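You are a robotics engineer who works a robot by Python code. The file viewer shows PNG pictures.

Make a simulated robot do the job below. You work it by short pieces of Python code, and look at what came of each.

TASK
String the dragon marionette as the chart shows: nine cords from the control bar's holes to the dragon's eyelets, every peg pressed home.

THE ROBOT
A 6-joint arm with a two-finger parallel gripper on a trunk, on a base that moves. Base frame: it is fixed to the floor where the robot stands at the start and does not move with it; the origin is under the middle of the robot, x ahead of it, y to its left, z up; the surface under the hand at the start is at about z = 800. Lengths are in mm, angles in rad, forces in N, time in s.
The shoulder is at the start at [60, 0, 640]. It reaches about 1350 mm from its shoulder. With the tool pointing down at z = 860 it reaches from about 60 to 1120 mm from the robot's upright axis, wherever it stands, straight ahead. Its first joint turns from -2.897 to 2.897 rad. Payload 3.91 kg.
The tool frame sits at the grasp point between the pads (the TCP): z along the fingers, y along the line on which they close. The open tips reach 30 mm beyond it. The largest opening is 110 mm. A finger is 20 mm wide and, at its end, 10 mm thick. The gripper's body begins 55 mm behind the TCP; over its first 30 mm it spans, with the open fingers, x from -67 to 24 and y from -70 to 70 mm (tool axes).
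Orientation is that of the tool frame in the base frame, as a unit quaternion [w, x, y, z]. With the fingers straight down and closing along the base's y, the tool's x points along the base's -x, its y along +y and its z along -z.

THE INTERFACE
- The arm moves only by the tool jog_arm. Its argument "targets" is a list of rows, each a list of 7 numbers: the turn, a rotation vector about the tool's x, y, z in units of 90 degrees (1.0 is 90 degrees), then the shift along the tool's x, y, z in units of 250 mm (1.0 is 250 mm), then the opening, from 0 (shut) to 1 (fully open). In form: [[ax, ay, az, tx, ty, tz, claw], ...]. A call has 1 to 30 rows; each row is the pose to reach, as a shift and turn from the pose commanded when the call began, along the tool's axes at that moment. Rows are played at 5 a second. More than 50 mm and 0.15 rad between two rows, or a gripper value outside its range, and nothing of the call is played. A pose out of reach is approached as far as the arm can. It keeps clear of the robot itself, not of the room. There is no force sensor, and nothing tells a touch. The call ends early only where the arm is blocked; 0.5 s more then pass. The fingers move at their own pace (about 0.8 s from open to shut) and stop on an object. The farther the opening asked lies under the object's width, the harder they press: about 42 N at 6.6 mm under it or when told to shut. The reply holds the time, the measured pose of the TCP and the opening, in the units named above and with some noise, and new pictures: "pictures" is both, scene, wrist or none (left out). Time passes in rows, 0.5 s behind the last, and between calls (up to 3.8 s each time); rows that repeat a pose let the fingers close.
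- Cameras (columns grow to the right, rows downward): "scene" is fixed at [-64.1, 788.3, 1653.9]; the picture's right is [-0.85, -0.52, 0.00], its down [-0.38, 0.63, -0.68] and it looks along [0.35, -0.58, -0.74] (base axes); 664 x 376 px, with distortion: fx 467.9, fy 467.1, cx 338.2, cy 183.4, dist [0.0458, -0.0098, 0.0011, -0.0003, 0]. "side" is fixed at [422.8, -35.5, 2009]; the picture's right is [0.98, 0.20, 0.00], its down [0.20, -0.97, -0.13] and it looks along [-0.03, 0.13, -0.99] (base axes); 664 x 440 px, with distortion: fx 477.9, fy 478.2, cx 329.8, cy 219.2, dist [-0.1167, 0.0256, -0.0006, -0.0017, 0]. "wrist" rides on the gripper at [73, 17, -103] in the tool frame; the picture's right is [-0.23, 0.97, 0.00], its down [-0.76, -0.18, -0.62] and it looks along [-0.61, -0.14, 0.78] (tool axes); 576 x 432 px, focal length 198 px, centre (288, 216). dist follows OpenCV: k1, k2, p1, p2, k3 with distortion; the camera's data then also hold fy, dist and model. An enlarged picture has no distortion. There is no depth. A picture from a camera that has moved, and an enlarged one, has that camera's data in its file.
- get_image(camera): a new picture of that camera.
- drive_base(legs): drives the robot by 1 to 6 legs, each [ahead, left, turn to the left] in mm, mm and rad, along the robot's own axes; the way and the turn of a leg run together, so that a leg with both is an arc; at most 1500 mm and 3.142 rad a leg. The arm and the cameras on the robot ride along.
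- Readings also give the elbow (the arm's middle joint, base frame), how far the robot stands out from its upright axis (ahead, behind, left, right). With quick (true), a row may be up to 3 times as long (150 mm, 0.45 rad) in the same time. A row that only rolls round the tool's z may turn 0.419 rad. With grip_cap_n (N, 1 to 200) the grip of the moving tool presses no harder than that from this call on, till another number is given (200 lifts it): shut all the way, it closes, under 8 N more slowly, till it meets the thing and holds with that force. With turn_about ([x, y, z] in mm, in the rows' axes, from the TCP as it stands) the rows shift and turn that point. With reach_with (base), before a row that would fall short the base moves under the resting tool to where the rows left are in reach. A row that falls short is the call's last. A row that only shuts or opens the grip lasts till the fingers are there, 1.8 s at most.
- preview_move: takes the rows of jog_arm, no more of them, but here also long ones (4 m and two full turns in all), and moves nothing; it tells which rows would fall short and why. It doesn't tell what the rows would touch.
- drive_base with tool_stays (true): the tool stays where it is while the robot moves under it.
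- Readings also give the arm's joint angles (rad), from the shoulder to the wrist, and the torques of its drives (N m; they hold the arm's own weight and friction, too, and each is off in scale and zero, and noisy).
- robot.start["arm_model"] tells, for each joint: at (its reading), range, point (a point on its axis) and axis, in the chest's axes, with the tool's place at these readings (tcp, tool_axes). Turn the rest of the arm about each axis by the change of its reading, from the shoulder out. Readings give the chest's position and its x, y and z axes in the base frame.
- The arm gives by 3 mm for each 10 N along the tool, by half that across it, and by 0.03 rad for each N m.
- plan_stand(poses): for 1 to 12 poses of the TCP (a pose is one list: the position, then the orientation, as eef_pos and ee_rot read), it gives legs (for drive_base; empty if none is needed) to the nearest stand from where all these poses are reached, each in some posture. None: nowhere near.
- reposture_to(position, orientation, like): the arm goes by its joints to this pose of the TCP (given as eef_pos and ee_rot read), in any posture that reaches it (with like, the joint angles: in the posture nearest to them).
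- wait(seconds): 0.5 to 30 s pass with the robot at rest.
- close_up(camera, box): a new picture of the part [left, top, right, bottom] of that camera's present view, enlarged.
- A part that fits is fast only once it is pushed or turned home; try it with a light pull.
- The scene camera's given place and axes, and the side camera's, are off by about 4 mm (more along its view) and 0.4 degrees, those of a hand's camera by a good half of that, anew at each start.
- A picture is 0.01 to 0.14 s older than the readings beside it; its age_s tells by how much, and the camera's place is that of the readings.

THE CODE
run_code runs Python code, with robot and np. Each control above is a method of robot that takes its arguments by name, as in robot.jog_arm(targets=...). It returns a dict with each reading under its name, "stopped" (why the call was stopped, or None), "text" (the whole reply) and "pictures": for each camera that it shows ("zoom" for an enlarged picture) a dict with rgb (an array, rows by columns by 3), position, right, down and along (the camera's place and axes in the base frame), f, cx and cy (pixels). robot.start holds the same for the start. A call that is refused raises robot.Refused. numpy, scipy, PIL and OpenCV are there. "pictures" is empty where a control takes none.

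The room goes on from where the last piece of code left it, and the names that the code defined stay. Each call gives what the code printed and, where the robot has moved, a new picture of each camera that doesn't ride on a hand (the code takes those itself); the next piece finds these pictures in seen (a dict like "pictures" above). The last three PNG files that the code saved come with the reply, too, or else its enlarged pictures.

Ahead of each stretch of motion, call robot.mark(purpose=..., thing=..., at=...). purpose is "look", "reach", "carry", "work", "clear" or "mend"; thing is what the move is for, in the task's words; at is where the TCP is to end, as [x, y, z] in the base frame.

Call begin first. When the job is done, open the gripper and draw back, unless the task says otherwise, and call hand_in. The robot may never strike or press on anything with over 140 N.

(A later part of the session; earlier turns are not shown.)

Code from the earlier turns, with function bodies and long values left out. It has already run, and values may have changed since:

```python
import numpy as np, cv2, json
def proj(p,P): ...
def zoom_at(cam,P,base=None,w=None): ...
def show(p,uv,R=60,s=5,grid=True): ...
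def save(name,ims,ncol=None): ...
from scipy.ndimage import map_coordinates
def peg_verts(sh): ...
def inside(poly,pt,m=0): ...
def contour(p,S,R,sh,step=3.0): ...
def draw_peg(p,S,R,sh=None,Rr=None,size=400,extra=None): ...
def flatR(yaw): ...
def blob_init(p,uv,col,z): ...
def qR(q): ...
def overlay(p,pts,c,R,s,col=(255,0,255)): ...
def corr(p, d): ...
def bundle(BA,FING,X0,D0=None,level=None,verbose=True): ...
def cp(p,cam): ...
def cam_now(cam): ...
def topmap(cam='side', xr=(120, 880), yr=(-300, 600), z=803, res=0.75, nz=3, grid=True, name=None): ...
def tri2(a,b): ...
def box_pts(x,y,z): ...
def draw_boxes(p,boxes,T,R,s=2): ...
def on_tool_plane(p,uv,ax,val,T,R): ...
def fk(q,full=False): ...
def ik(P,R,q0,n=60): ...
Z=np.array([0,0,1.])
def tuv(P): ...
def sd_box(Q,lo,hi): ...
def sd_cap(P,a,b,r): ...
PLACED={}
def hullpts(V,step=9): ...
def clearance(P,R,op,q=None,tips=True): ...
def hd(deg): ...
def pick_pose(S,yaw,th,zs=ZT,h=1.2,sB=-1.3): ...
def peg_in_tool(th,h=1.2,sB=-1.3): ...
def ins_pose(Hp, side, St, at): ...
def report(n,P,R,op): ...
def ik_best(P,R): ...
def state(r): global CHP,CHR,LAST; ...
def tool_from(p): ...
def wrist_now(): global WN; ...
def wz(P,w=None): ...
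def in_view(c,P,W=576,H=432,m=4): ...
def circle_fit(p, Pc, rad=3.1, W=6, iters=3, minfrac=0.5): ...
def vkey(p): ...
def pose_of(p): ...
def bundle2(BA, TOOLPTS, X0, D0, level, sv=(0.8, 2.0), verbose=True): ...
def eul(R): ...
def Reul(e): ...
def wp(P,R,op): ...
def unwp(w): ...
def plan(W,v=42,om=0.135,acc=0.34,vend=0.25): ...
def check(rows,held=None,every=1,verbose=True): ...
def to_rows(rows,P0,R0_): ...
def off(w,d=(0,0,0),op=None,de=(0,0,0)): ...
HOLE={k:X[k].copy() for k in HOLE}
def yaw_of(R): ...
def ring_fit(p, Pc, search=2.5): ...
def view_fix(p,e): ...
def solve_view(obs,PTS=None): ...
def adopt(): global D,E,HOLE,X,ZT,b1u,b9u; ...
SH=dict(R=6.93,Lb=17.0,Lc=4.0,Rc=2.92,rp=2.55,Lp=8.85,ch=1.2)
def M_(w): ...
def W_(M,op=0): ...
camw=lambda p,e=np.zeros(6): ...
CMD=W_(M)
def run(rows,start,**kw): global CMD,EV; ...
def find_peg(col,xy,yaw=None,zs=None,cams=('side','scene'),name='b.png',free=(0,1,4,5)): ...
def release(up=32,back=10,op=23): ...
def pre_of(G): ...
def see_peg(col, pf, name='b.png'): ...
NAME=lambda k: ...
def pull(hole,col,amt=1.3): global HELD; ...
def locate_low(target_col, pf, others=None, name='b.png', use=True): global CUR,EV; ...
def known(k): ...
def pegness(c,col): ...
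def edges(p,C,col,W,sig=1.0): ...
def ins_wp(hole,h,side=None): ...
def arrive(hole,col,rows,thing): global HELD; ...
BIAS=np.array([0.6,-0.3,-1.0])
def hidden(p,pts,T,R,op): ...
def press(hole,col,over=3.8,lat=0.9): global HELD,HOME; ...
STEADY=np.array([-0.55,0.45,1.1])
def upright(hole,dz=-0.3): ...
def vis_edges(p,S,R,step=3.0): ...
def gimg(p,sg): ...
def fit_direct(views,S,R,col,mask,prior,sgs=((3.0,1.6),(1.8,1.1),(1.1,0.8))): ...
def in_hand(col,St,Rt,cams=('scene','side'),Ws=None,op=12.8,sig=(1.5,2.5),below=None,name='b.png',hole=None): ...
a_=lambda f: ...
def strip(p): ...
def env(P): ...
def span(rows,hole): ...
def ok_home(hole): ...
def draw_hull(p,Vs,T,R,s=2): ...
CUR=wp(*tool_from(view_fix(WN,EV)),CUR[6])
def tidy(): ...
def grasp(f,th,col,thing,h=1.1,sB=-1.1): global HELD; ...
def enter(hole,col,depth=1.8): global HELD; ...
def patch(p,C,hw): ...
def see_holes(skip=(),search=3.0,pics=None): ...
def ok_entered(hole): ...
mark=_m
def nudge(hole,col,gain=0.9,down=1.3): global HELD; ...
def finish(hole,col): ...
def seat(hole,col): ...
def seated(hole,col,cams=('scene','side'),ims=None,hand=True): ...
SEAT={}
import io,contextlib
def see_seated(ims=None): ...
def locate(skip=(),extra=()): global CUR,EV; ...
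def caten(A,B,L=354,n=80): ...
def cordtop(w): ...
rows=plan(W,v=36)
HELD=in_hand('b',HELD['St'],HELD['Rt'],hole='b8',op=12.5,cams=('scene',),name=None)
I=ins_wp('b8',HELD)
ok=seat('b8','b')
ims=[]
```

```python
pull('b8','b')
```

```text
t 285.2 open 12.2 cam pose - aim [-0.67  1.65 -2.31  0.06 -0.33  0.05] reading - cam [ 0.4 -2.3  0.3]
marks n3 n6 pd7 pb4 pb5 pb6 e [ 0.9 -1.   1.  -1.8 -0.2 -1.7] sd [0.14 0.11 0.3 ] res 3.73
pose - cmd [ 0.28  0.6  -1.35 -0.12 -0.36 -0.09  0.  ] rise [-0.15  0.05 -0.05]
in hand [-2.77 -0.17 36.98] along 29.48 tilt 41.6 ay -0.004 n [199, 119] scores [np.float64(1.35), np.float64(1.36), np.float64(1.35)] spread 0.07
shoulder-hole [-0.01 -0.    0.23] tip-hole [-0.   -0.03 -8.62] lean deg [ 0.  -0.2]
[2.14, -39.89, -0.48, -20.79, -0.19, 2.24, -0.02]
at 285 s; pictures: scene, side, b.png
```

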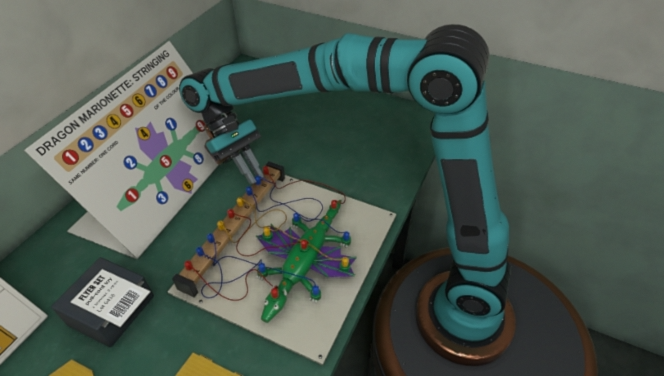

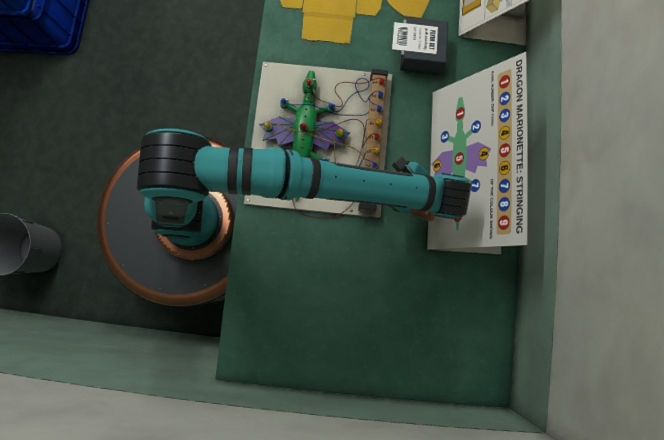

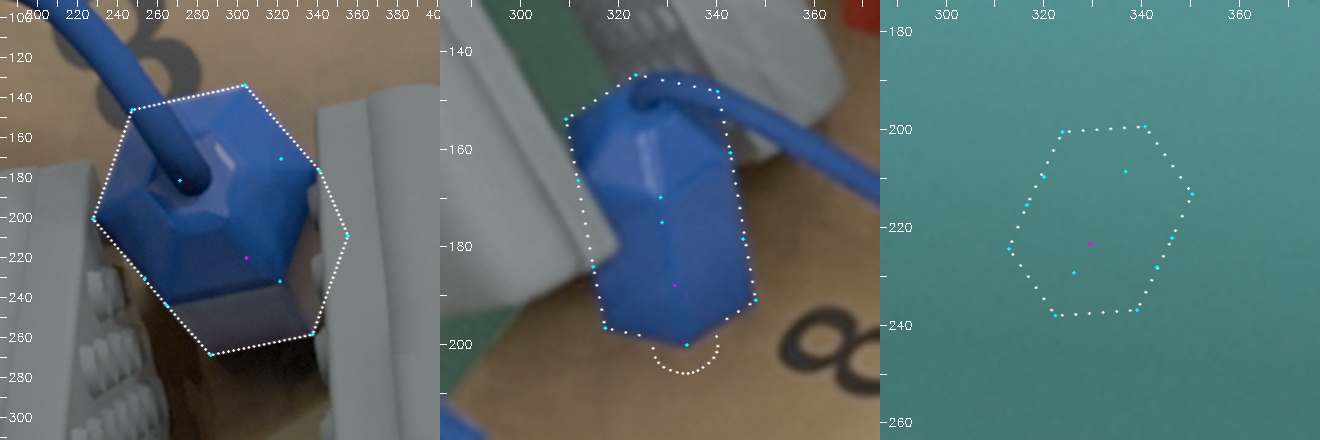

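```python
PLACED['b8']='b'
w0,w1=release(back=2,op=20)
END=np.r_[440,0,1010,-20,8,0,70]
W=[w0,off(w1,Z*25),np.r_[470,160,985,-17,26,0,30],END]
rows=np.vstack([w0,plan(W,v=38)]); rows[:3,6]=20; lim,wst=check(rows); print(wst); print(np.round(rows))
assert lim>0.04 and wst['finger'][0]>3 and wst['block'][0]>10
mark('clear','let go of the last peg and draw back',END); r=run(rows,CMD); print(r['stopped'])
```

```text
rows 12 lim 0.10 dq 0.05 q6 1.65 end q [ 0.16 -0.12  1.75  0.03  1.65  0.19] [(1.2, 'tip', 'bar', 0), (6.2, 'finger', 'pegs', 0), (16.9, 'block', 'chart', 0), (29.5, 'hinge', 'chart', 0)]
{'body': (64.7, 'bar', 0), 'block': (16.9, 'chart', 0), 'hinge': (29.5, 'chart', 0), 'cam': (135.1, 'pegs', 0), 'tip': (1.2, 'bar', 0), 'finger': (6.2, 'pegs', 0), 'wrist': (48.1, 'chart', 0), 'fore': (66.1, 'chart', 0), 'upper': (83.4, 'table', 0)}
[[ 483.  232.  853.  -14.   42.    0.   20.]
 [ 483.  231.  865.  -14.   42.    0.   20.]
 [ 483.  227.  889.  -14.   41.    0.   20.]
 [ 481.  215.  922.  -15.   38.    0.   22.]
 [ 477.  194.  949.  -16.   34.    0.   25.]
 [ 471.  164.  968.  -17.   28.    0.   31.]
 [ 465.  131.  981.  -17.   24.    0.   38.]
 [ 458.   97.  991.  -18.   19.    0.   46.]
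 [ 452.   62.  999.  -19.   15.    0.   55.]
 [ 446.   30. 1005.  -19.   11.    0.   63.]
 [ 442.    9. 1009.  -20.    9.    0.   68.]
 [ 440.    0. 1010.  -20.    8.    0.   70.]]
t 289.2 open 70.1 cam pose - aim [-0.18 -1.96  0.97 -0.03  0.27 -0.1 ] reading - cam [-1.1 -0.2  0.6]
None
at 289 s; pictures: scene, side
```

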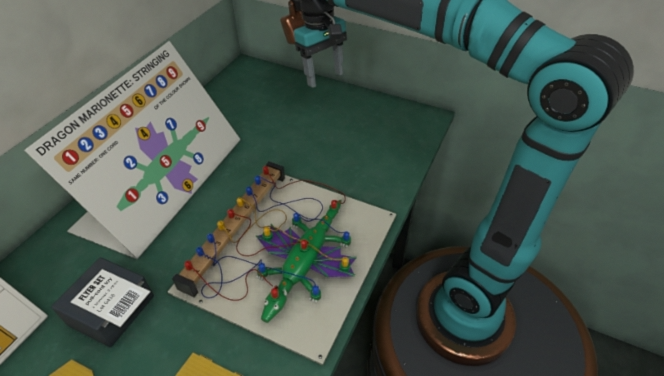

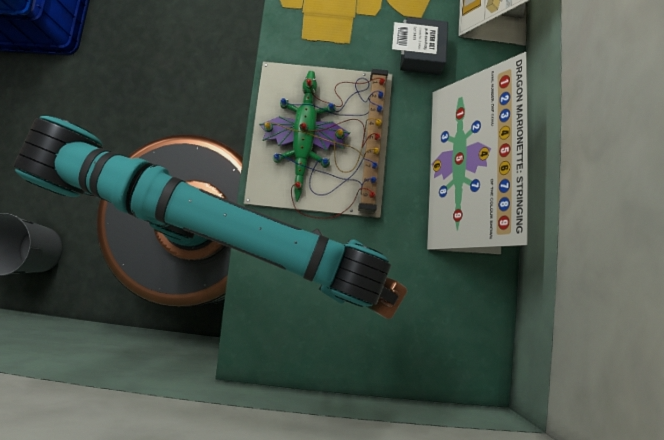

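```python
ims=[]
for k in sorted(PLACED):
    t=[]; seated(k,PLACED[k],ims=t); ims.append(t[0])
grid=np.vstack([np.hstack([cv2.resize(np.asarray(i),(220,220)) for i in ims[j*6:(j+1)*6]]) for j in range(3)])
save('c.png',[grid])
z=robot.close_up(camera='side',box=[232,52,400,228])['pictures']['zoom']
z2=robot.close_up(camera='side',box=[400,48,560,256])['pictures']['zoom']
print(z['rgb'].shape,z2['rgb'].shape)
br=lambda a,h=900:cv2.resize(np.clip(a*1.35,0,255).astype(np.uint8),(int(a.shape[1]*h/a.shape[0]),h),interpolation=cv2.INTER_CUBIC)
save('a.png',[br(z['rgb'],700)]); save('b.png',[br(z2['rgb'],700)])
```

```text
b1 r shoulder [ 0.01 -0.   -0.14] lean [-0.5  0.1] n [185, 111] score 1.41
b2 b shoulder [-0.01 -0.03 -0.16] lean [ 0.3 -0.4] n [180, 115] score 1.40
b3 b shoulder [ 0.02  0.05 -0.13] lean [-0.  -0.2] n [150, 114] score 1.45
b4 y shoulder [-0.02 -0.11  0.25] lean [-0.6 -0. ] n [174, 113] score 1.35
b5 r shoulder [-0.04  0.02 -0.35] lean [ 0.2 -0.4] n [169, 114] score 1.40
b6 y shoulder [-0.06 -0.01  0.04] lean [ 0.1 -0.9] n [169, 116] score 1.36
b7 b shoulder [-0.02 -0.02  0.03] lean [ 0.2 -0.2] n [169, 114] score 1.40
b8 b shoulder [-0.03  0.02  0.6 ] lean [-0.6  0.2] n [132, 111] score 1.46
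b9 r shoulder [0.04 0.01 0.05] lean [-1.1  0.3] n [132, 110] score 1.38
d1 r shoulder [ 0.04 -0.07 -0.26] lean [-0.5  1.4] n [163, 112] score 1.56
d2 b shoulder [-0.02 -0.1  -0.16] lean [-0.   1.7] n [150, 112] score 1.52
d3 b shoulder [-0.06 -0.05 -0.34] lean [1.  0.7] n [157, 111] score 1.56
d4 y shoulder [0.14 0.09 0.06] lean [0.2 0.1] n [142, 114] score 1.60
d5 r shoulder [-0.06 -0.21 -0.26] lean [0.4 1.6] n [178, 128] score 1.45
d6 y shoulder [-0.08 -0.14 -0.29] lean [1.  1.6] n [177, 130] score 1.63
d7 b shoulder [ 0.02 -0.12  0.09] lean [-0.5  1.3] n [167, 108] score 1.45
d8 b shoulder [-0.02 -0.07 -0.16] lean [0.3 0.4] n [142, 109] score 1.58
d9 r shoulder [ 0.03 -0.05 -0.32] lean [-0.3  0. ] n [156, 109] score 1.60
(441, 664, 3) (441, 664, 3)
at 289 s; pictures: c.png, a.png, b.png
```

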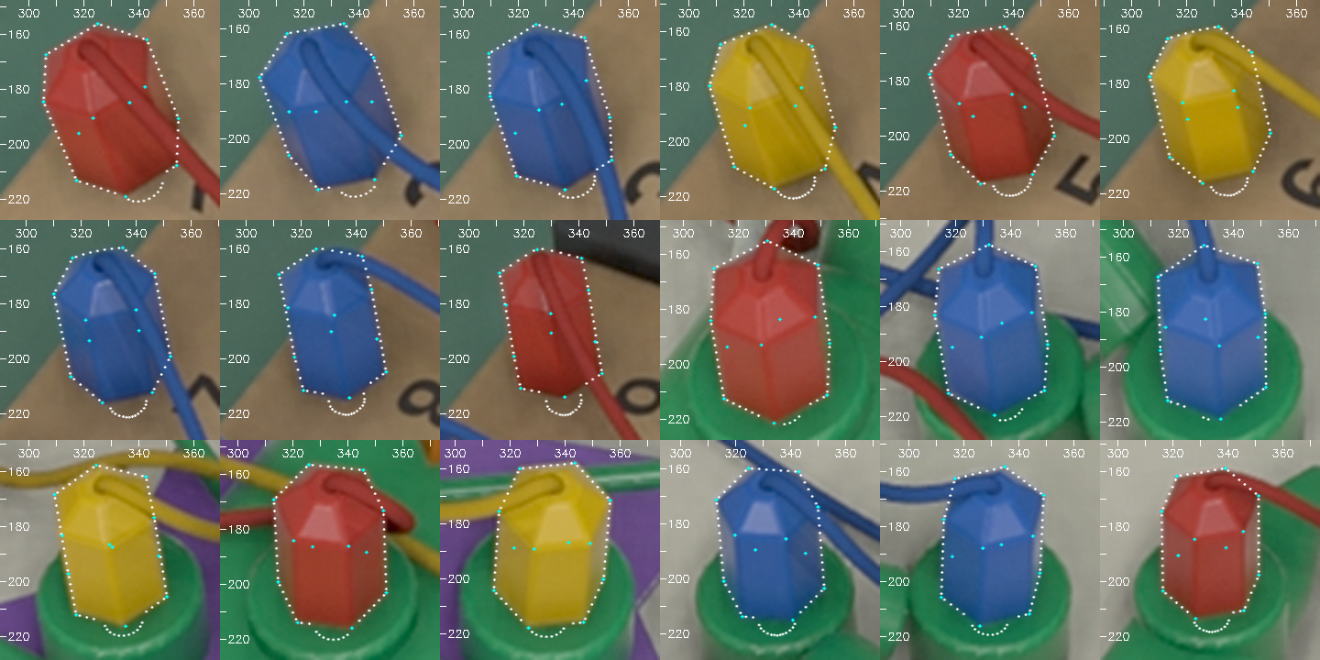

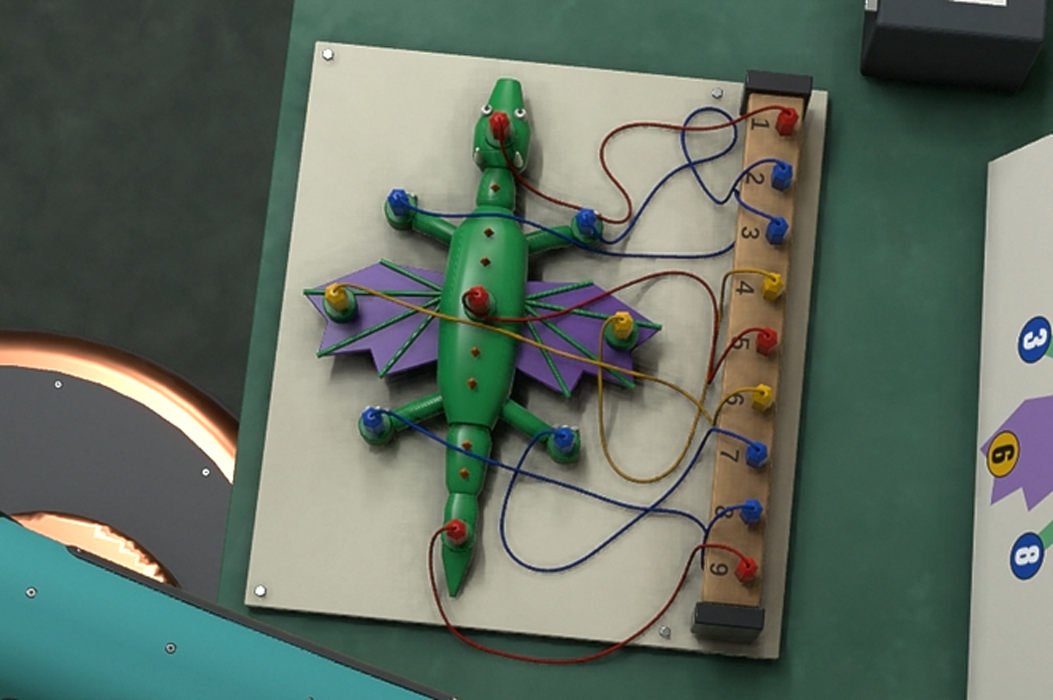

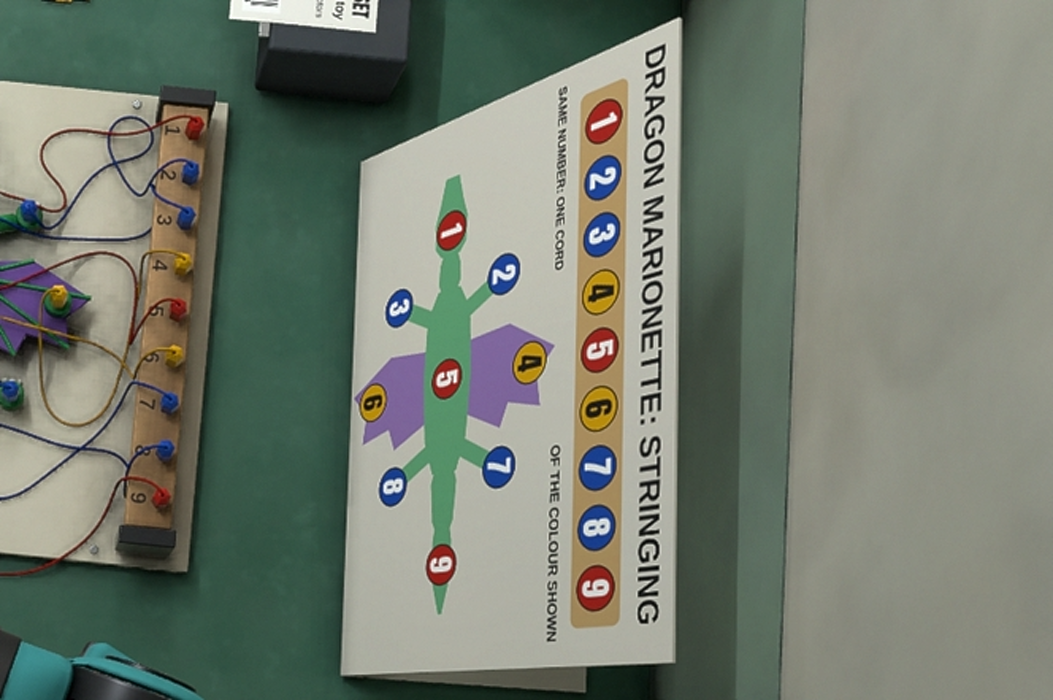

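```python
V=peg_verts(SH); print(np.round(V[:19:3],2))
def base_z(k,col,n=4,ims=None):
    with contextlib.redirect_stdout(io.StringIO()): g=seated(k,col)
    Hp=HOLE[k]; x=g['R'][:,0].copy(); x[2]=0; x/=np.linalg.norm(x); R=np.c_[x,np.cross(-Z,x),-Z]
    ps=[cp(zoom_at('scene',Hp+Z*8,cam_now('scene')),'scene') for i in range(n)]
    out={}
    for name,zl in (('base',0),('mid',1)):
        ring=Hp+V[6*zl:6*zl+6]@R.T; view=ps[0]['position']-Hp; view[2]=0; view/=np.linalg.norm(view)
        dzs=np.arange(-2,2.01,0.05); prof=np.zeros(len(dzs))
        for i in range(6):
            A,B=ring[i],ring[(i+1)%6]; m=(A+B)/2-Hp; m[2]=0
            if m@view/np.linalg.norm(m)<0.45: continue
            pts=A+np.linspace(0.15,0.85,12)[:,None]*(B-A)
            for p in ps:
                im=cv2.GaussianBlur(p['rgb'].astype(np.float32),(0,0),0.6)
                val=np.array([[map_coordinates(im[...,c],proj(p,pts+Z*d).T[::-1],order=3 if False else 1) for c in range(3)] for d in dzs])
                gr=np.linalg.norm(np.gradient(gaussian_filter1d(val,3,axis=0),axis=0),axis=1); prof+=np.median(gr,axis=1)
        w=np.clip(prof-0.6*prof.max(),0,None); out[name]=float((w*dzs).sum()/w.sum())
    if ims is not None: ims.append(draw_peg(ps[0],Hp,R,Rr=36,size=330))
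    return out
from scipy.ndimage import gaussian_filter1d
ims=[]
for k in ('b1','b2','b3','b4','b5','b6','b7','b8','b9'):
    o=base_z(k,PLACED[k],ims=ims if k in ('b6','b7','b8','b9') else None); print(k,{a:round(b,2) for a,b in o.items()})
save('c.png',ims)
```

```text
[[  6.93   0.     0.  ]
 [ -6.93   0.     0.  ]
 [  6.93   0.   -17.  ]
 [ -6.93   0.   -17.  ]
 [  2.92   0.   -21.  ]
 [ -2.92   0.   -21.  ]
 [  2.55   0.     0.  ]]
b1 {'base': -0.05, 'mid': 1.04}
b2 {'base': -0.22, 'mid': 0.16}
b3 {'base': -0.21, 'mid': -0.27}
b4 {'base': 0.64, 'mid': 0.95}
b5 {'base': -0.36, 'mid': 0.23}
b6 {'base': 0.21, 'mid': 0.01}
b7 {'base': -0.21, 'mid': 0.37}
b8 {'base': 0.29, 'mid': 0.62}
b9 {'base': -0.11, 'mid': 0.83}
at 289 s; pictures: c.png
```

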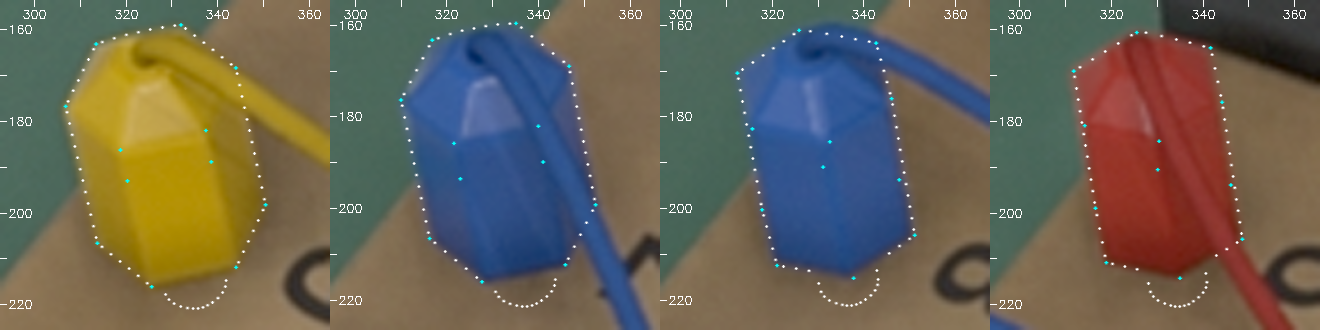

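```python
def edge_prof(p,Hp,R,faces=None):
    ring=Hp+V[:6]@R.T; view=p['position']-Hp; view[2]=0; view/=np.linalg.norm(view); dzs=np.arange(-2.5,2.51,0.05); res=[]
    im=cv2.GaussianBlur(p['rgb'].astype(np.float32),(0,0),0.6)
    for i in range(6):
        A,B=ring[i],ring[(i+1)%6]; m=(A+B)/2-Hp; m[2]=0
        if m@view/np.linalg.norm(m)<0.45: continue
        pts=A+np.linspace(0.2,0.8,12)[:,None]*(B-A)
        val=np.array([[map_coordinates(im[...,c],proj(p,pts+Z*d).T[::-1],order=1) for c in range(3)] for d in dzs])
        s=np.median(val[:,2]-val[:,0],axis=1); lo,hi=s[:12].mean(),s[-12:].mean(); res.append(round(float(np.interp((lo+hi)/2,np.maximum.accumulate(s),dzs)),2))
    return res
for k in ('b2','b3','b7','b8'):
    with contextlib.redirect_stdout(io.StringIO()): g=seated(k,'b')
    x=g['R'][:,0].copy(); x[2]=0; x/=np.linalg.norm(x); R=np.c_[x,np.cross(-Z,x),-Z]
    print(k,[edge_prof(cp(zoom_at('scene',HOLE[k]+Z*8,cam_now('scene')),'scene'),HOLE[k],R) for i in range(3)])
    if k=='b8': print('   during pull',edge_prof(HELD['views'][1],HOLE[k],R))
    # free fit, both cameras
    for i in range(2):
        views=[cp(zoom_at(c,HOLE[k]+Z*8,cam_now(c)),c) for c in ('scene','side')]
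        f=fit_direct(views,HOLE[k],R,'b',lambda p,C:(C[:,0]<12)&(C[:,1]<12) if p is views[0] else C[:,0]<18,lambda S2,R2:np.r_[R2[:2,2]/0.003],sgs=((1.6,1.6),(1.1,1.1),(.8,.8)))
        print('   free',np.round(f['S']-HOLE[k],2),'z',round(f['S'][2],2),f['ns'])
```

```text
b2 [[-1.21, 0.02], [-1.22, 0.03], [-1.19, 0.04]]
   free [-0.02 -0.01 -0.15] z 847.83 [154, 127]
   free [-0.02 -0.01 -0.15] z 847.84 [154, 127]
b3 [[-0.04, -0.05], [-0.03, -0.06], [-0.03, -0.05]]
   free [ 0.03  0.09 -0.19] z 847.84 [150, 114]
   free [ 0.03  0.09 -0.17] z 847.86 [150, 114]
b7 [[-0.89, -0.12, 0.09], [-0.89, -0.1, 0.06], [-0.89, -0.1, 0.06]]
   free [ 0.   -0.01  0.09] z 848.05 [132, 114]
   free [-0.02  0.    0.03] z 848.0 [133, 114]
b8 [[0.36, 0.32], [0.34, 0.31], [0.37, 0.31]]
   during pull [0.06, 0.05]
   free [0.02 0.06 0.35] z 848.24 [101, 111]
   free [0.03 0.07 0.37] z 848.26 [101, 111]
at 289 s; pictures: 1770_zoom.png, 1771_zoom.png, 1772_zoom.png
```

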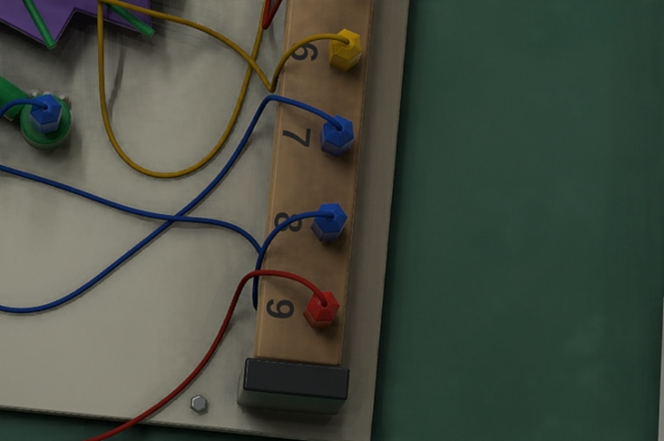

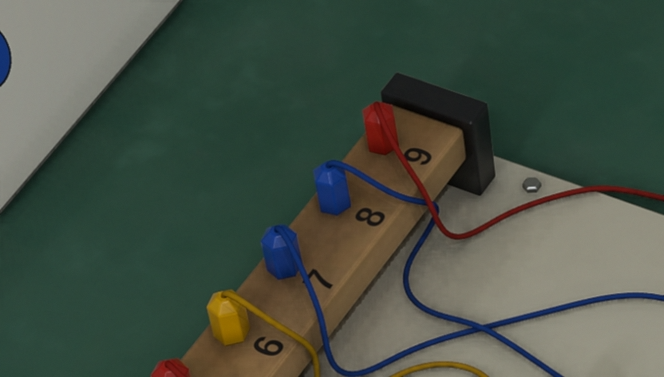

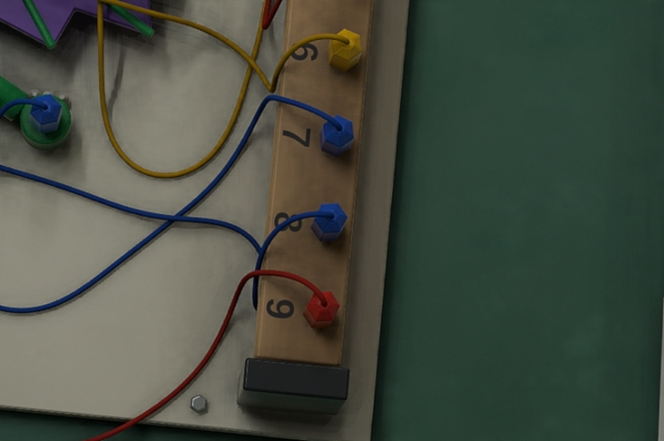

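```python
k='b8'; p0=HELD['views'][1]
print({a:p0[a] for a in ('f','cx','cy')}, p0['position'], p0['along'])
for dz in (0,4,8,12):
    p=cp(zoom_at('scene',HOLE[k]+Z*dz,cam_now('scene')),'scene'); print(dz,edge_prof(p,HOLE[k],R),{a:round(float(p[a]),2) for a in ('f','cx','cy')},np.round(p['along'],4))
p=cp(zoom_at('scene',HOLE[k]+Z*0.2,cam_now('scene')),'scene')
def rect(p,C,s=0.06,n=560):
    a=(C-p['position']); a/=np.linalg.norm(a); u=np.cross(a,Z); u/=np.linalg.norm(u); v=np.cross(a,u); g=(np.arange(n)-n/2)*s
    P=C+g[None,:,None]*u+g[:,None,None]*v; q=proj(p,P.reshape(-1,3)).reshape(n,n,2).astype(np.float32)
    return cv2.remap(p['rgb'],q[...,0],q[...,1],cv2.INTER_CUBIC)
A=rect(p0,HOLE[k]+Z*6); B=rect(p,HOLE[k]+Z*6)
for im in (A,B):
    for y in range(0,560,80): im[y,::4]=255
save('c.png',[A,B])
```

```text
{'f': 2837.2, 'cx': 816.6, 'cy': 190.7} [ -68.055  787.183 1652.842] [ 0.352 -0.589 -0.727]
0 [0.35, 0.34] {'f': 2837.2, 'cx': 816.6, 'cy': 190.7} [ 0.352 -0.589 -0.727]
4 [0.41, 0.44] {'f': 2796.9, 'cx': 809.7, 'cy': 199.7} [ 0.352 -0.589 -0.727]
8 [0.36, 0.34] {'f': 2793.3, 'cx': 812.0, 'cy': 205.8} [ 0.352 -0.589 -0.727]
12 [0.3, 0.3] {'f': 2793.3, 'cx': 812.0, 'cy': 211.6} [ 0.352 -0.589 -0.727]
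at 289 s; pictures: c.png
```

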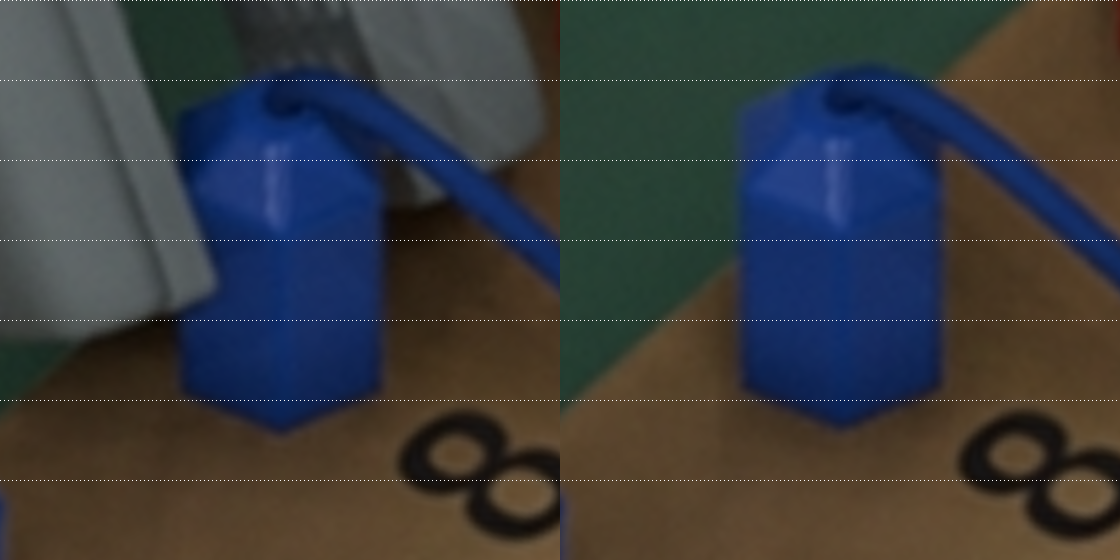

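```python
ims=[]
for k in sorted(PLACED):
    col=PLACED[k]
    with contextlib.redirect_stdout(io.StringIO()): g=seated(k,col)
    x=g['R'][:,0].copy(); x[2]=0; x/=np.linalg.norm(x); R=np.c_[x,np.cross(-Z,x),-Z]; o=[]
    for i in range(2):
        views=[cp(zoom_at(c,HOLE[k]+Z*(4+4*i),cam_now(c)),c) for c in ('scene','side')]
        f=fit_direct(views,HOLE[k],R,col,lambda p,C:(C[:,0]<12)&(C[:,1]<12) if p is views[0] else C[:,0]<18,lambda S2,R2:np.r_[R2[:2,2]/0.003],sgs=((1.6,1.6),(1.1,1.1),(.8,.8)))
        o.append(f['S'])
    S=np.mean(o,0); print(k,col,np.round(S-HOLE[k],2),'z %.2f'%S[2])
    if k in ('b3','b4','b5','b6','b7','b8'):
        im=rect(views[0],HOLE[k]+Z*6,s=0.07,n=420); im=np.clip(im*1.6,0,255).astype(np.uint8)
        for y in range(0,420,60): im[y,::4]=255
        ims.append(im)
save('c.png',[np.vstack([np.hstack(ims[:3]),np.hstack(ims[3:])])])
```

```text
b1 r [ 0.05  0.02 -0.13] z 847.86
b2 b [-0.04  0.02 -0.18] z 847.80
b3 b [-0.04  0.12 -0.19] z 847.84
b4 y [ 0.04 -0.18  0.24] z 848.23
b5 r [-0.06  0.07 -0.38] z 847.61
b6 y [-0.11  0.14 -0.09] z 847.96
b7 b [-0.05  0.06  0.05] z 848.02
b8 b [-0.04  0.07  0.44] z 848.33
b9 r [ 0.27 -0.1   0.01] z 847.96
d1 r [ 0.04 -0.21 -0.37] z 843.41
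d2 b [-0.06 -0.31 -0.12] z 821.77
d3 b [-0.17 -0.14 -0.37] z 821.33
d4 y [ 0.13  0.24 -0.33] z 839.46
d5 r [-0.14 -0.49 -0.1 ] z 851.76
d6 y [-0.21 -0.4  -0.27] z 839.47
d7 b [ 0.18 -0.37  0.16] z 822.03
d8 b [-0.05 -0.1  -0.09] z 821.46
d9 r [ 0.02 -0.05 -0.25] z 825.48
at 289 s; pictures: c.png
```

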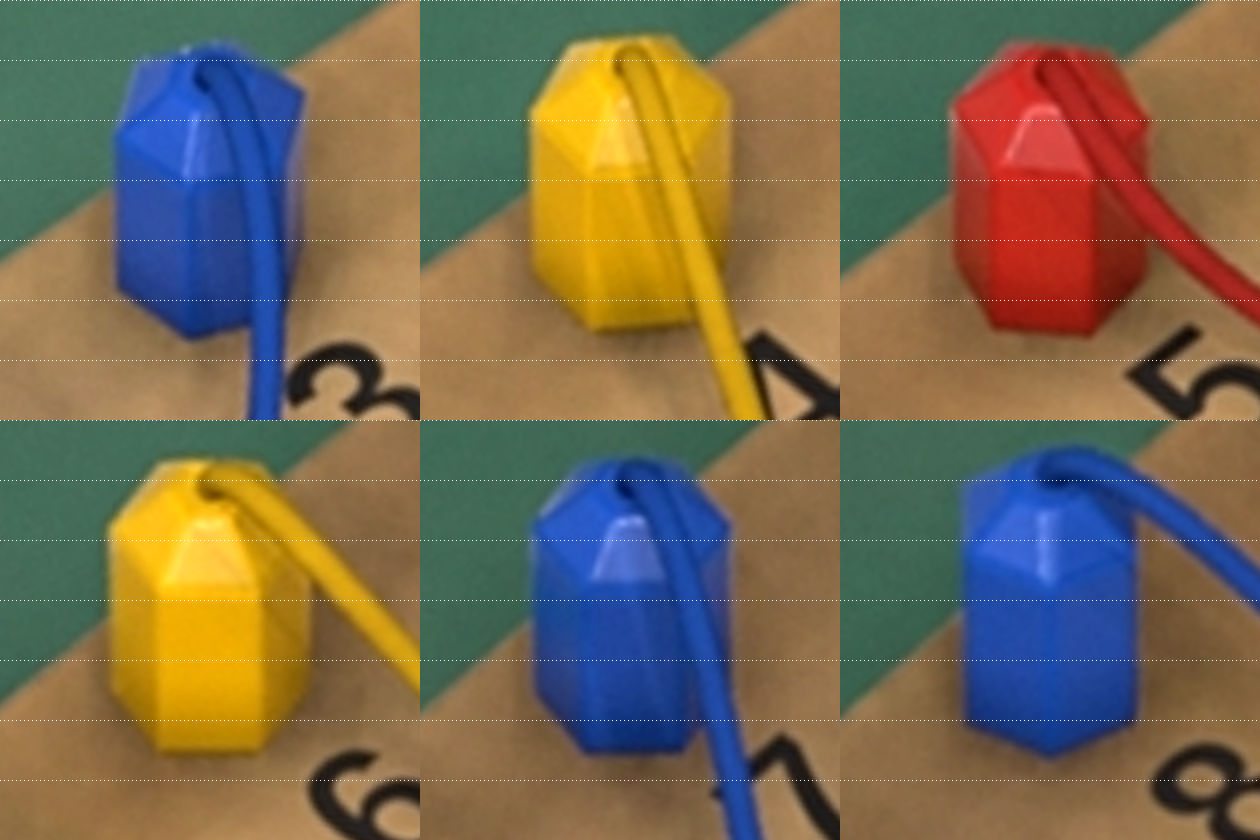

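```python
k='b8'
A=rect(p0,HOLE[k]+Z*6).astype(np.float32); 
def shift(A,B,box):
    x0,y0,x1,y1=box; f=lambda I:cv2.GaussianBlur((I[...,2]-I[...,0])/(I.sum(2)+10)*100+np.log(I.sum(2)+10)*10,(0,0),3)
    a,b=f(A),f(B); ga=np.dstack(np.gradient(a)); gb=np.dstack(np.gradient(b))
    m=cv2.matchTemplate(gb[y0-12:y1+12,x0-12:x1+12].astype(np.float32),ga[y0:y1,x0:x1].astype(np.float32),cv2.TM_CCOEFF_NORMED); i,j=np.unravel_index(m.argmax(),m.shape)
    di=0.5*(m[i-1,j]-m[i+1,j])/(m[i-1,j]-2*m[i,j]+m[i+1,j]); dj=0.5*(m[i,j-1]-m[i,j+1])/(m[i,j-1]-2*m[i,j]+m[i,j+1])
    return np.round(np.array([j+dj-12,-(i+di-12)])*0.06,3),round(float(m.max()),2)
for n in range(2):
    B=rect(cp(zoom_at('scene',HOLE[k]+Z*0.2,cam_now('scene')),'scene'),HOLE[k]+Z*6).astype(np.float32)
    print('digit',shift(A,B,(395,405,535,535)),'base',shift(A,B,(170,350,395,450)),'cone',shift(A,B,(225,125,350,245)))
# the bar top's own height from the map of the nine holes, and the peg at the rim
print('hole z mean',np.mean([HOLE['b%d'%i][2] for i in range(1,10)]))
print(SH)
```

```text
digit (array([-0.006,  0.   ]), 0.97) base (array([0.053, 0.248]), 0.99) cone (array([0.067, 0.186]), 0.94)
digit (array([ 0.008, -0.01 ]), 0.97) base (array([0.058, 0.246]), 0.99) cone (array([0.062, 0.197]), 0.94)
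hole z mean 847.9829944183848
{'R': 6.93, 'Lb': 17.0, 'Lc': 4.0, 'Rc': 2.92, 'rp': 2.55, 'Lp': 8.85, 'ch': 1.2}
at 289 s; pictures: 1886_zoom.png, 1887_zoom.png
```

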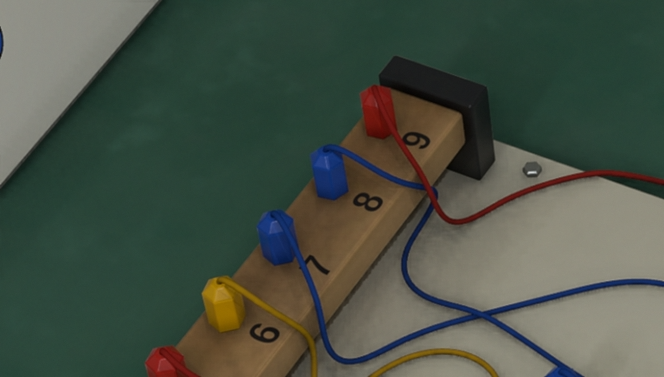

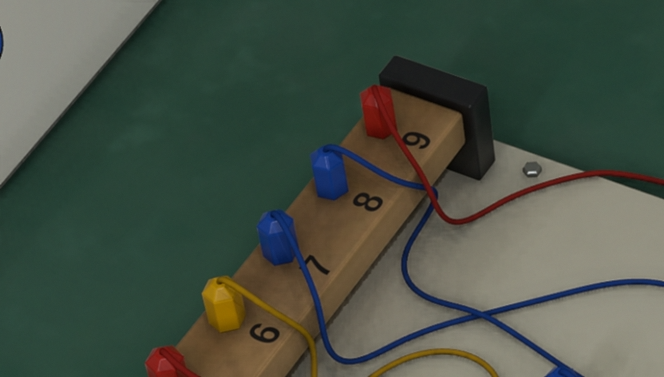

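```python
def regrip_pose(k,near,tilt=40,gap=2.0,depth=5.2):
    with contextlib.redirect_stdout(io.StringIO()): g=seated(k,PLACED[k])
    x=g['R'][:,0]; corner=np.degrees(np.arctan2(x[1],x[0]))   # a corner of the hexagon points along the hand's heading when the pads lie on flats
    side=near+(corner-near+30)%60-30
    t=np.radians(tilt); a=np.array([-np.sin(t),0,np.cos(t)]); n=np.array([a[2],0,-a[0]])
    St=np.array([-10,0,30.])+a*gap+n*(20*a[2]-depth); St[1]=-0.1
    return wp(*ins_pose(g['S']*[0,0,1]+HOLE[k]*[1,1,0],side,St,a),20),St,a,side,g
for k,near in (('b8',-14),('b4',-30)):
    Gk,St,a,side,g=regrip_pose(k,near); print(k,'side %.1f'%side,np.round(St,1),np.round(Gk,1)); report(k,*unwp(Gk),20)
print(np.round(HELD['R'],2),np.round(HELD['Rt'],2))
```

```text
b8 side -41.2 [-3.5 -0.1 38. ] [483.3 232.7 853.1 -41.2  40.   -0.   20. ]
b8 [-0.09  0.15  1.85  0.49  1.66  0.73] lim 0.35 [(-2.5, 'finger', 'pegs'), (-0.1, 'tip', 'pegs'), (44.6, 'block', 'bar'), (56.7, 'body', 'pegs')]
b4 side -0.2 [-3.5 -0.1 38. ] [467.1 379.4 852.8  -0.2  40.   -0.   20. ]
b4 [-0.43  0.29  1.66  0.28  1.83  0.42] lim 0.17 [(1.6, 'tip', 'bar'), (12.4, 'finger', 'pegs'), (13.0, 'block', 'chart'), (22.2, 'hinge', 'chart')]
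[[-0.24 -0.97  0.  ]
 [-0.97  0.24 -0.  ]
 [ 0.   -0.   -1.  ]] [[-0.    0.75 -0.66]
 [-1.   -0.   -0.  ]
 [-0.01  0.66  0.75]]
at 289 s; pictures: 1889_zoom.png, 1890_zoom.png, 1891_zoom.png
```

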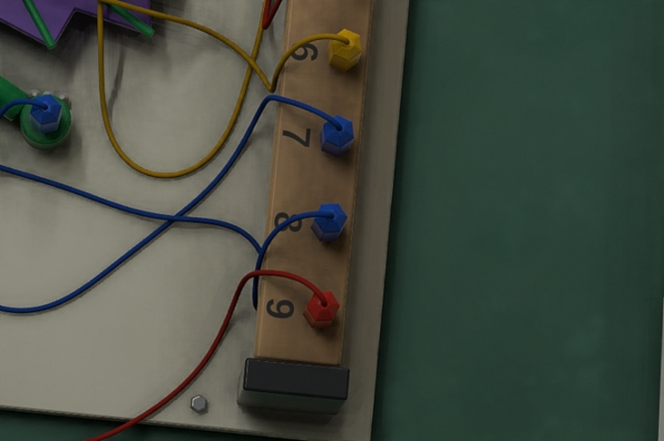

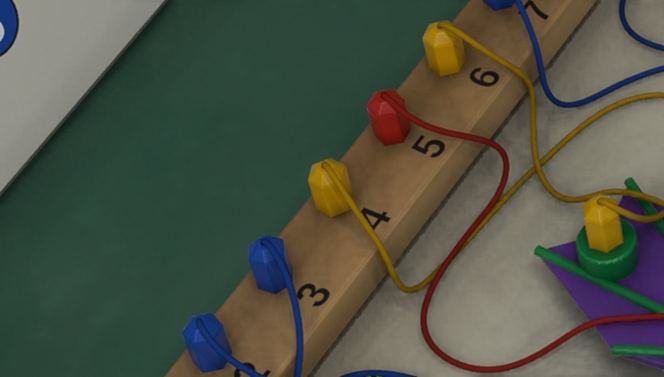

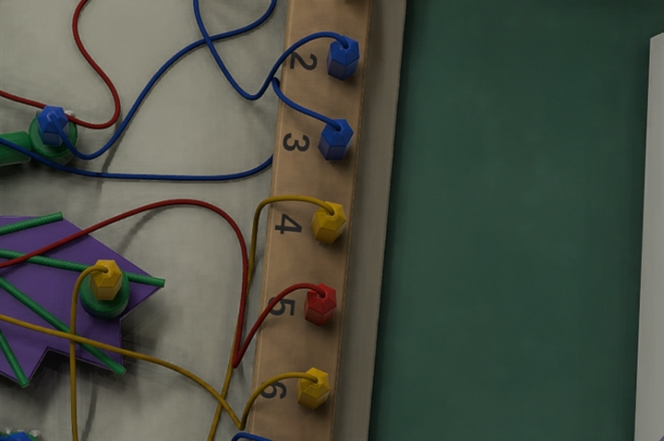

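```python
for k,near,tilt in (('b8',16,26),('b8',16,32),('b4',0,26),('b4',0,32)):
    Gk,St,a,side,g=regrip_pose(k,near,tilt=tilt,gap=2.5); print(k,'side %.1f'%side,np.round(St,1),np.round(Gk,1)); report(k,*unwp(Gk),21)
Gk,St,a,side,g=regrip_pose('b8',14,tilt=26,gap=2.5); Gk[3]=min(Gk[3],16.5); Gk[6]=21
PRE=off(Gk,Z*22+BIAS); PRE[6]=21
W=[CMD,np.r_[470,170,985,8,20,0,30],off(PRE,Z*45),PRE]
rows=plan(W,v=38); lim,wst=check(rows); print(wst); print(np.round(rows))
```

```text
b8 side 18.4 [ 0.4 -0.1 37.8] [485.3 232.7 850.9  18.4  26.    0.   20. ]
b8 [-0.3   0.15  1.78 -0.01  1.66 -0.02] lim 0.35 [(2.4, 'tip', 'bar'), (9.4, 'finger', 'pegs'), (43.9, 'block', 'chart'), (64.1, 'hinge', 'chart')]
b8 side 18.5 [-1.4 -0.1 38.4] [484.4 232.4 852.1  18.5  32.    0.   20. ]
b8 [-0.3   0.19  1.76 -0.01  1.75 -0.02] lim 0.25 [(2.4, 'tip', 'bar'), (9.8, 'finger', 'pegs'), (31.8, 'block', 'chart'), (50.0, 'hinge', 'chart')]
b4 side 0.4 [ 0.4 -0.1 37.8] [469.5 379.4 850.7   0.4  26.    0.   20. ]
b4 [-0.46  0.21  1.72  0.19  1.63  0.43] lim 0.38 [(2.2, 'tip', 'bar'), (11.2, 'finger', 'pegs'), (39.6, 'block', 'chart'), (59.2, 'hinge', 'chart')]
b4 side -0.5 [-1.4 -0.1 38.4] [468.5 379.4 851.8  -0.5  32.   -0.   20. ]
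b4 [-0.45  0.24  1.69  0.24  1.72  0.43] lim 0.29 [(2.1, 'tip', 'bar'), (11.6, 'finger', 'pegs'), (27.3, 'block', 'chart'), (44.9, 'hinge', 'chart')]
rows 11 lim 0.22 dq 0.07 q6 1.66 end q [-0.29  0.14  1.76  0.    1.7   0.  ] [(9.6, 'tip', 'pegs', 10), (27.0, 'finger', 'pegs', 10), (54.2, 'block', 'chart', 10), (73.9, 'hinge', 'chart', 10)]
{'body': (86.1, 'pegs', 10), 'block': (54.2, 'chart', 10), 'hinge': (73.9, 'chart', 10), 'cam': (151.6, 'pegs', 10), 'tip': (9.6, 'pegs', 10), 'finger': (27.0, 'pegs', 10), 'wrist': (111.6, 'chart', 10), 'fore': (129.5, 'chart', 10), 'upper': (102.2, 'table', 10)}
[[ 442.   12. 1008.  -18.    9.    0.   67.]
 [ 446.   35. 1005.  -14.   10.    0.   62.]
 [ 452.   68.  999.   -9.   13.    0.   54.]
 [ 458.  101.  992.   -3.   15.    0.   46.]
 [ 464.  134.  983.    2.   18.    0.   39.]
 [ 470.  166.  972.    7.   20.    0.   32.]
 [ 476.  195.  957.   11.   22.    0.   27.]
 [ 482.  216.  931.   14.   24.    0.   23.]
 [ 485.  229.  901.   16.   26.    0.   22.]
 [ 486.  232.  881.   16.   26.    0.   21.]
 [ 486.  232.  872.   16.   26.    0.   21.]]
at 289 s; pictures: 1899_zoom.png, 1900_zoom.png, 1901_zoom.png
```

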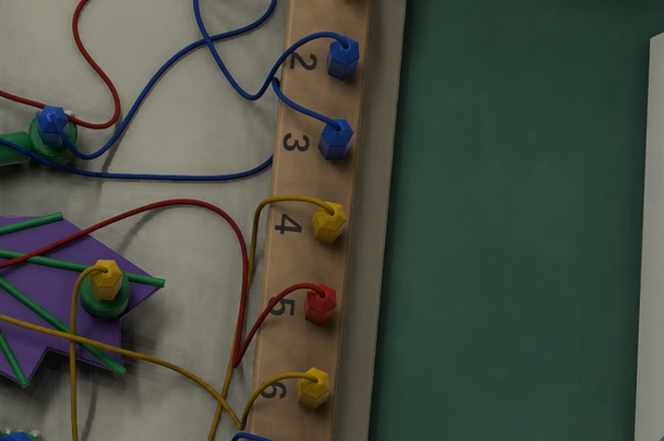

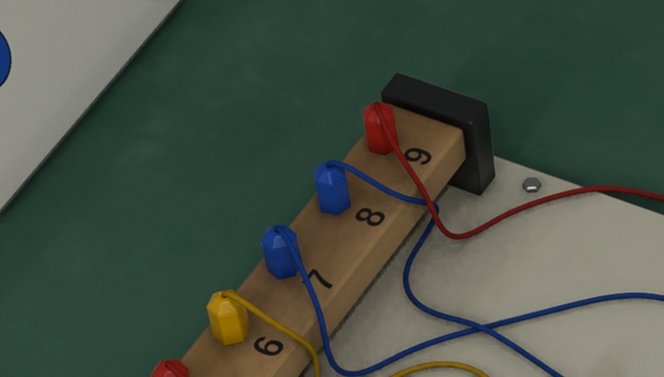

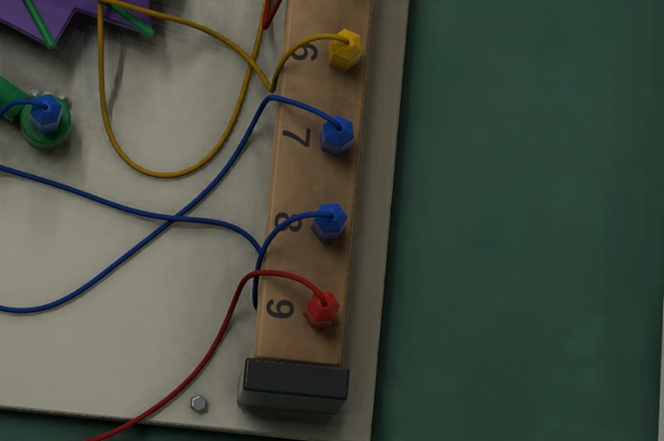

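```python
def snap(k): return rect(cp(zoom_at('scene',HOLE[k]+Z*0.2,cam_now('scene')),'scene'),HOLE[k]+Z*6).astype(np.float32)
REF={k:snap(k) for k in PLACED}
for k in ('b3','b7'): SEAT[k]=seated(k,PLACED[k])
Gk[3]=17.5; PRE=off(Gk,Z*22+BIAS); PRE[6]=21
W=[CMD,np.r_[470,170,985,8,20,0,30],off(PRE,Z*45),PRE]; rows=plan(W,v=38); check(rows)
mark('mend','blue peg in bar hole 8, standing 0.5 mm proud: grip it to press it flush',PRE); r=run(rows,CMD)
locate(); print('pose - cmd',np.round(CUR-CMD,2),'pose - grip',np.round(CUR-Gk,2)); print(r['joint torques'])
save('a.png',cv2.resize(WN['rgb'],None,fx=1.5,fy=1.5,interpolation=cv2.INTER_CUBIC))
save('c.png',[zoom_at(c,HOLE['b8']+Z*10,cam_now(c))['rgb'][:376] for c in ('scene','side')])
```

```text
b3 b shoulder [ 0.02  0.05 -0.15] lean [-0.1 -0.2] n [150, 113] score 1.45
b7 b shoulder [-0.02 -0.01  0.03] lean [ 0.2 -0.2] n [169, 114] score 1.40
rows 11 lim 0.22 dq 0.07 q6 1.66 end q [-0.3   0.14  1.76 -0.    1.7  -0.01] [(9.6, 'tip', 'pegs', 10), (26.7, 'finger', 'pegs', 10), (54.0, 'block', 'chart', 10), (74.0, 'hinge', 'chart', 10)]
t 292.5 open 21.2 cam pose - aim [-0.82  0.47  1.5   0.17  0.3  -0.1 ] reading - cam [ 1.6  1.5 -1.5]
marks n3 n6 n7 n9 e [ 1.2  0.8 -0.1  0.3 -0.4 -1.9] sd [0.16 0.12 0.23] res 0.51
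pose - cmd [ 0.37  1.32  1.37  0.07  0.27 -0.1   0.  ] pose - grip [ 0.97  1.02 22.37  0.07  0.27 -0.1   0.  ]
[0.88, -32.0, -0.1, -19.76, -0.08, 0.62, -0.11]
at 293 s; pictures: scene, side, a.png, c.png
```

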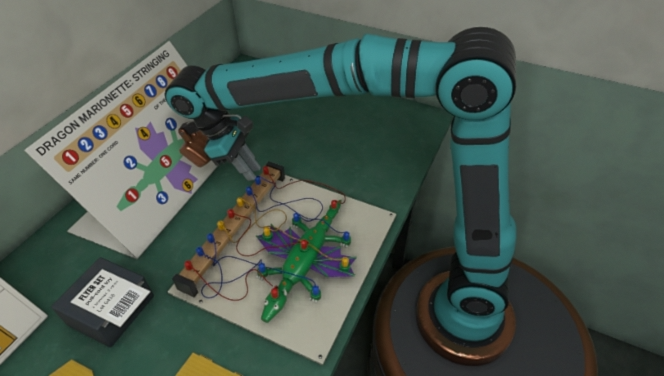

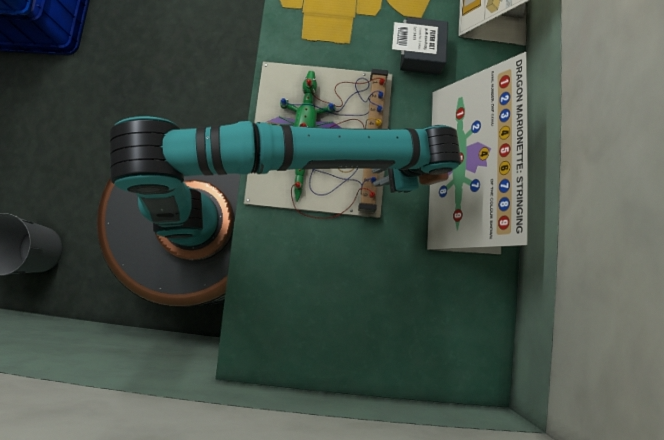

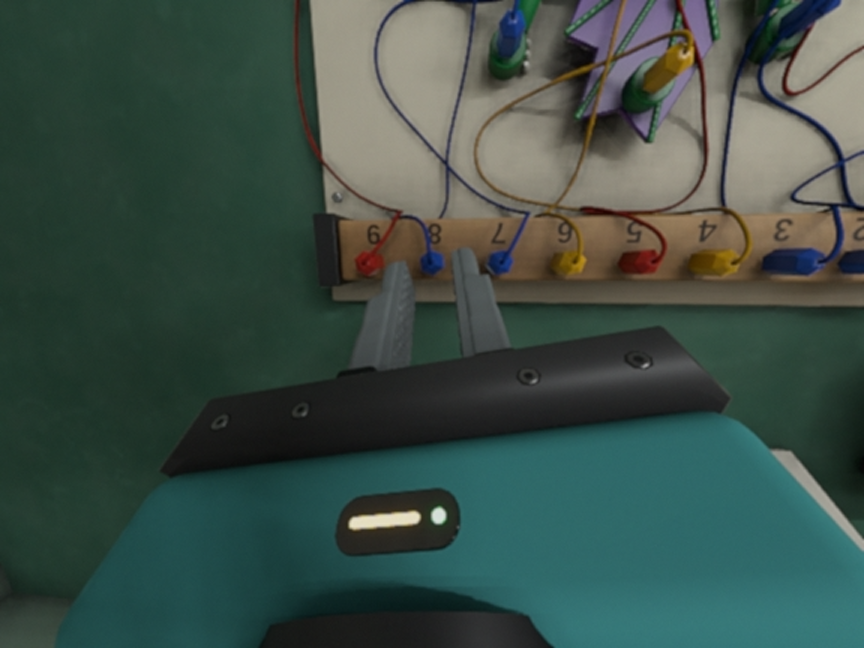

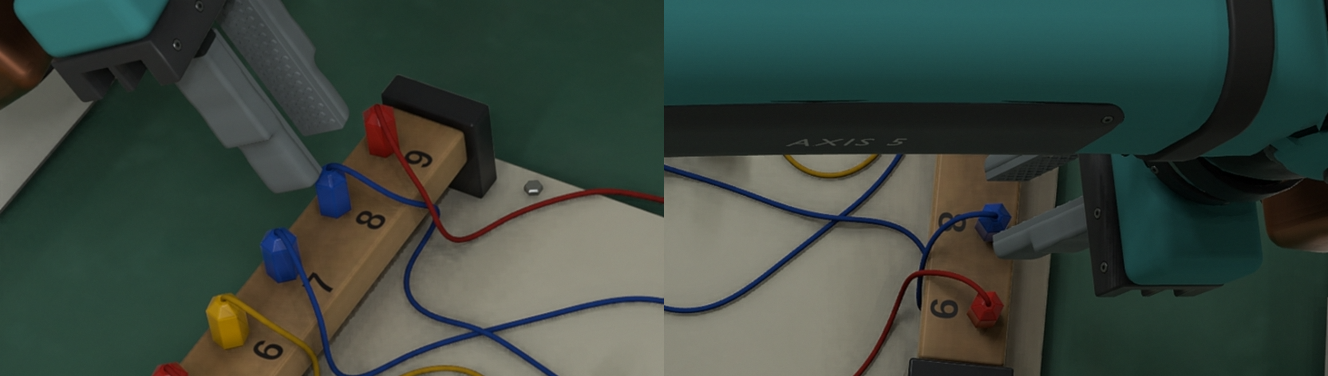

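```python
def repress(k,Gk,over=4.6):
    err=CUR-CMD; pe=STEADY+0.65*(err[:3]-STEADY); A=off(Gk,-pe); A[6]=CMD[6]
    rows=np.vstack([plan([CMD,off(A,Z*7),A],v=12),off(A,op=0),off(A,-Z*over*0.5,op=0),off(A,-Z*over,op=0)])
    mark('work','press the peg flush in '+NAME(k),rows[-1]); r=run(rows,CMD)
    locate((k,)); print('pose - cmd',np.round(CUR-CMD,2),'pose - grip',np.round(CUR-Gk,2)); print(r['joint torques'])
    return A
A8=repress('b8',Gk)
B=snap('b8'); print('digit',shift(REF['b8'],B,(395,405,535,535)),'base',shift(REF['b8'],B,(250,370,395,450)))
save('c.png',[np.clip(REF['b8']*1.5,0,255).astype(np.uint8),np.clip(B*1.5,0,255).astype(np.uint8)])
```

```text
t 294.7 open 10.8 cam pose - aim [0.03 0.77 4.91 0.17 0.03 0.24] reading - cam [-0.6 -0.4  0.3]
marks n3 n7 n9 pb4 pb5 pb6 pb7 e [ 0.1 -0.1  0.3 -0.2 -3.6 -0.7] sd [0.12 0.08 0.2 ] res 5.11
pose - cmd [ 0.19  0.7   5.14  0.09 -0.16  0.15  0.  ] pose - grip [  0.14  -0.32  -0.74   0.09  -0.16   0.15 -21.  ]
[3.33, -25.44, -0.19, -12.81, -0.89, -0.39, -0.04]
digit (array([-0.007,  0.004]), 0.96) base (array([ 0.164, -0.163]), 0.95)
at 295 s; pictures: scene, side, c.png
```

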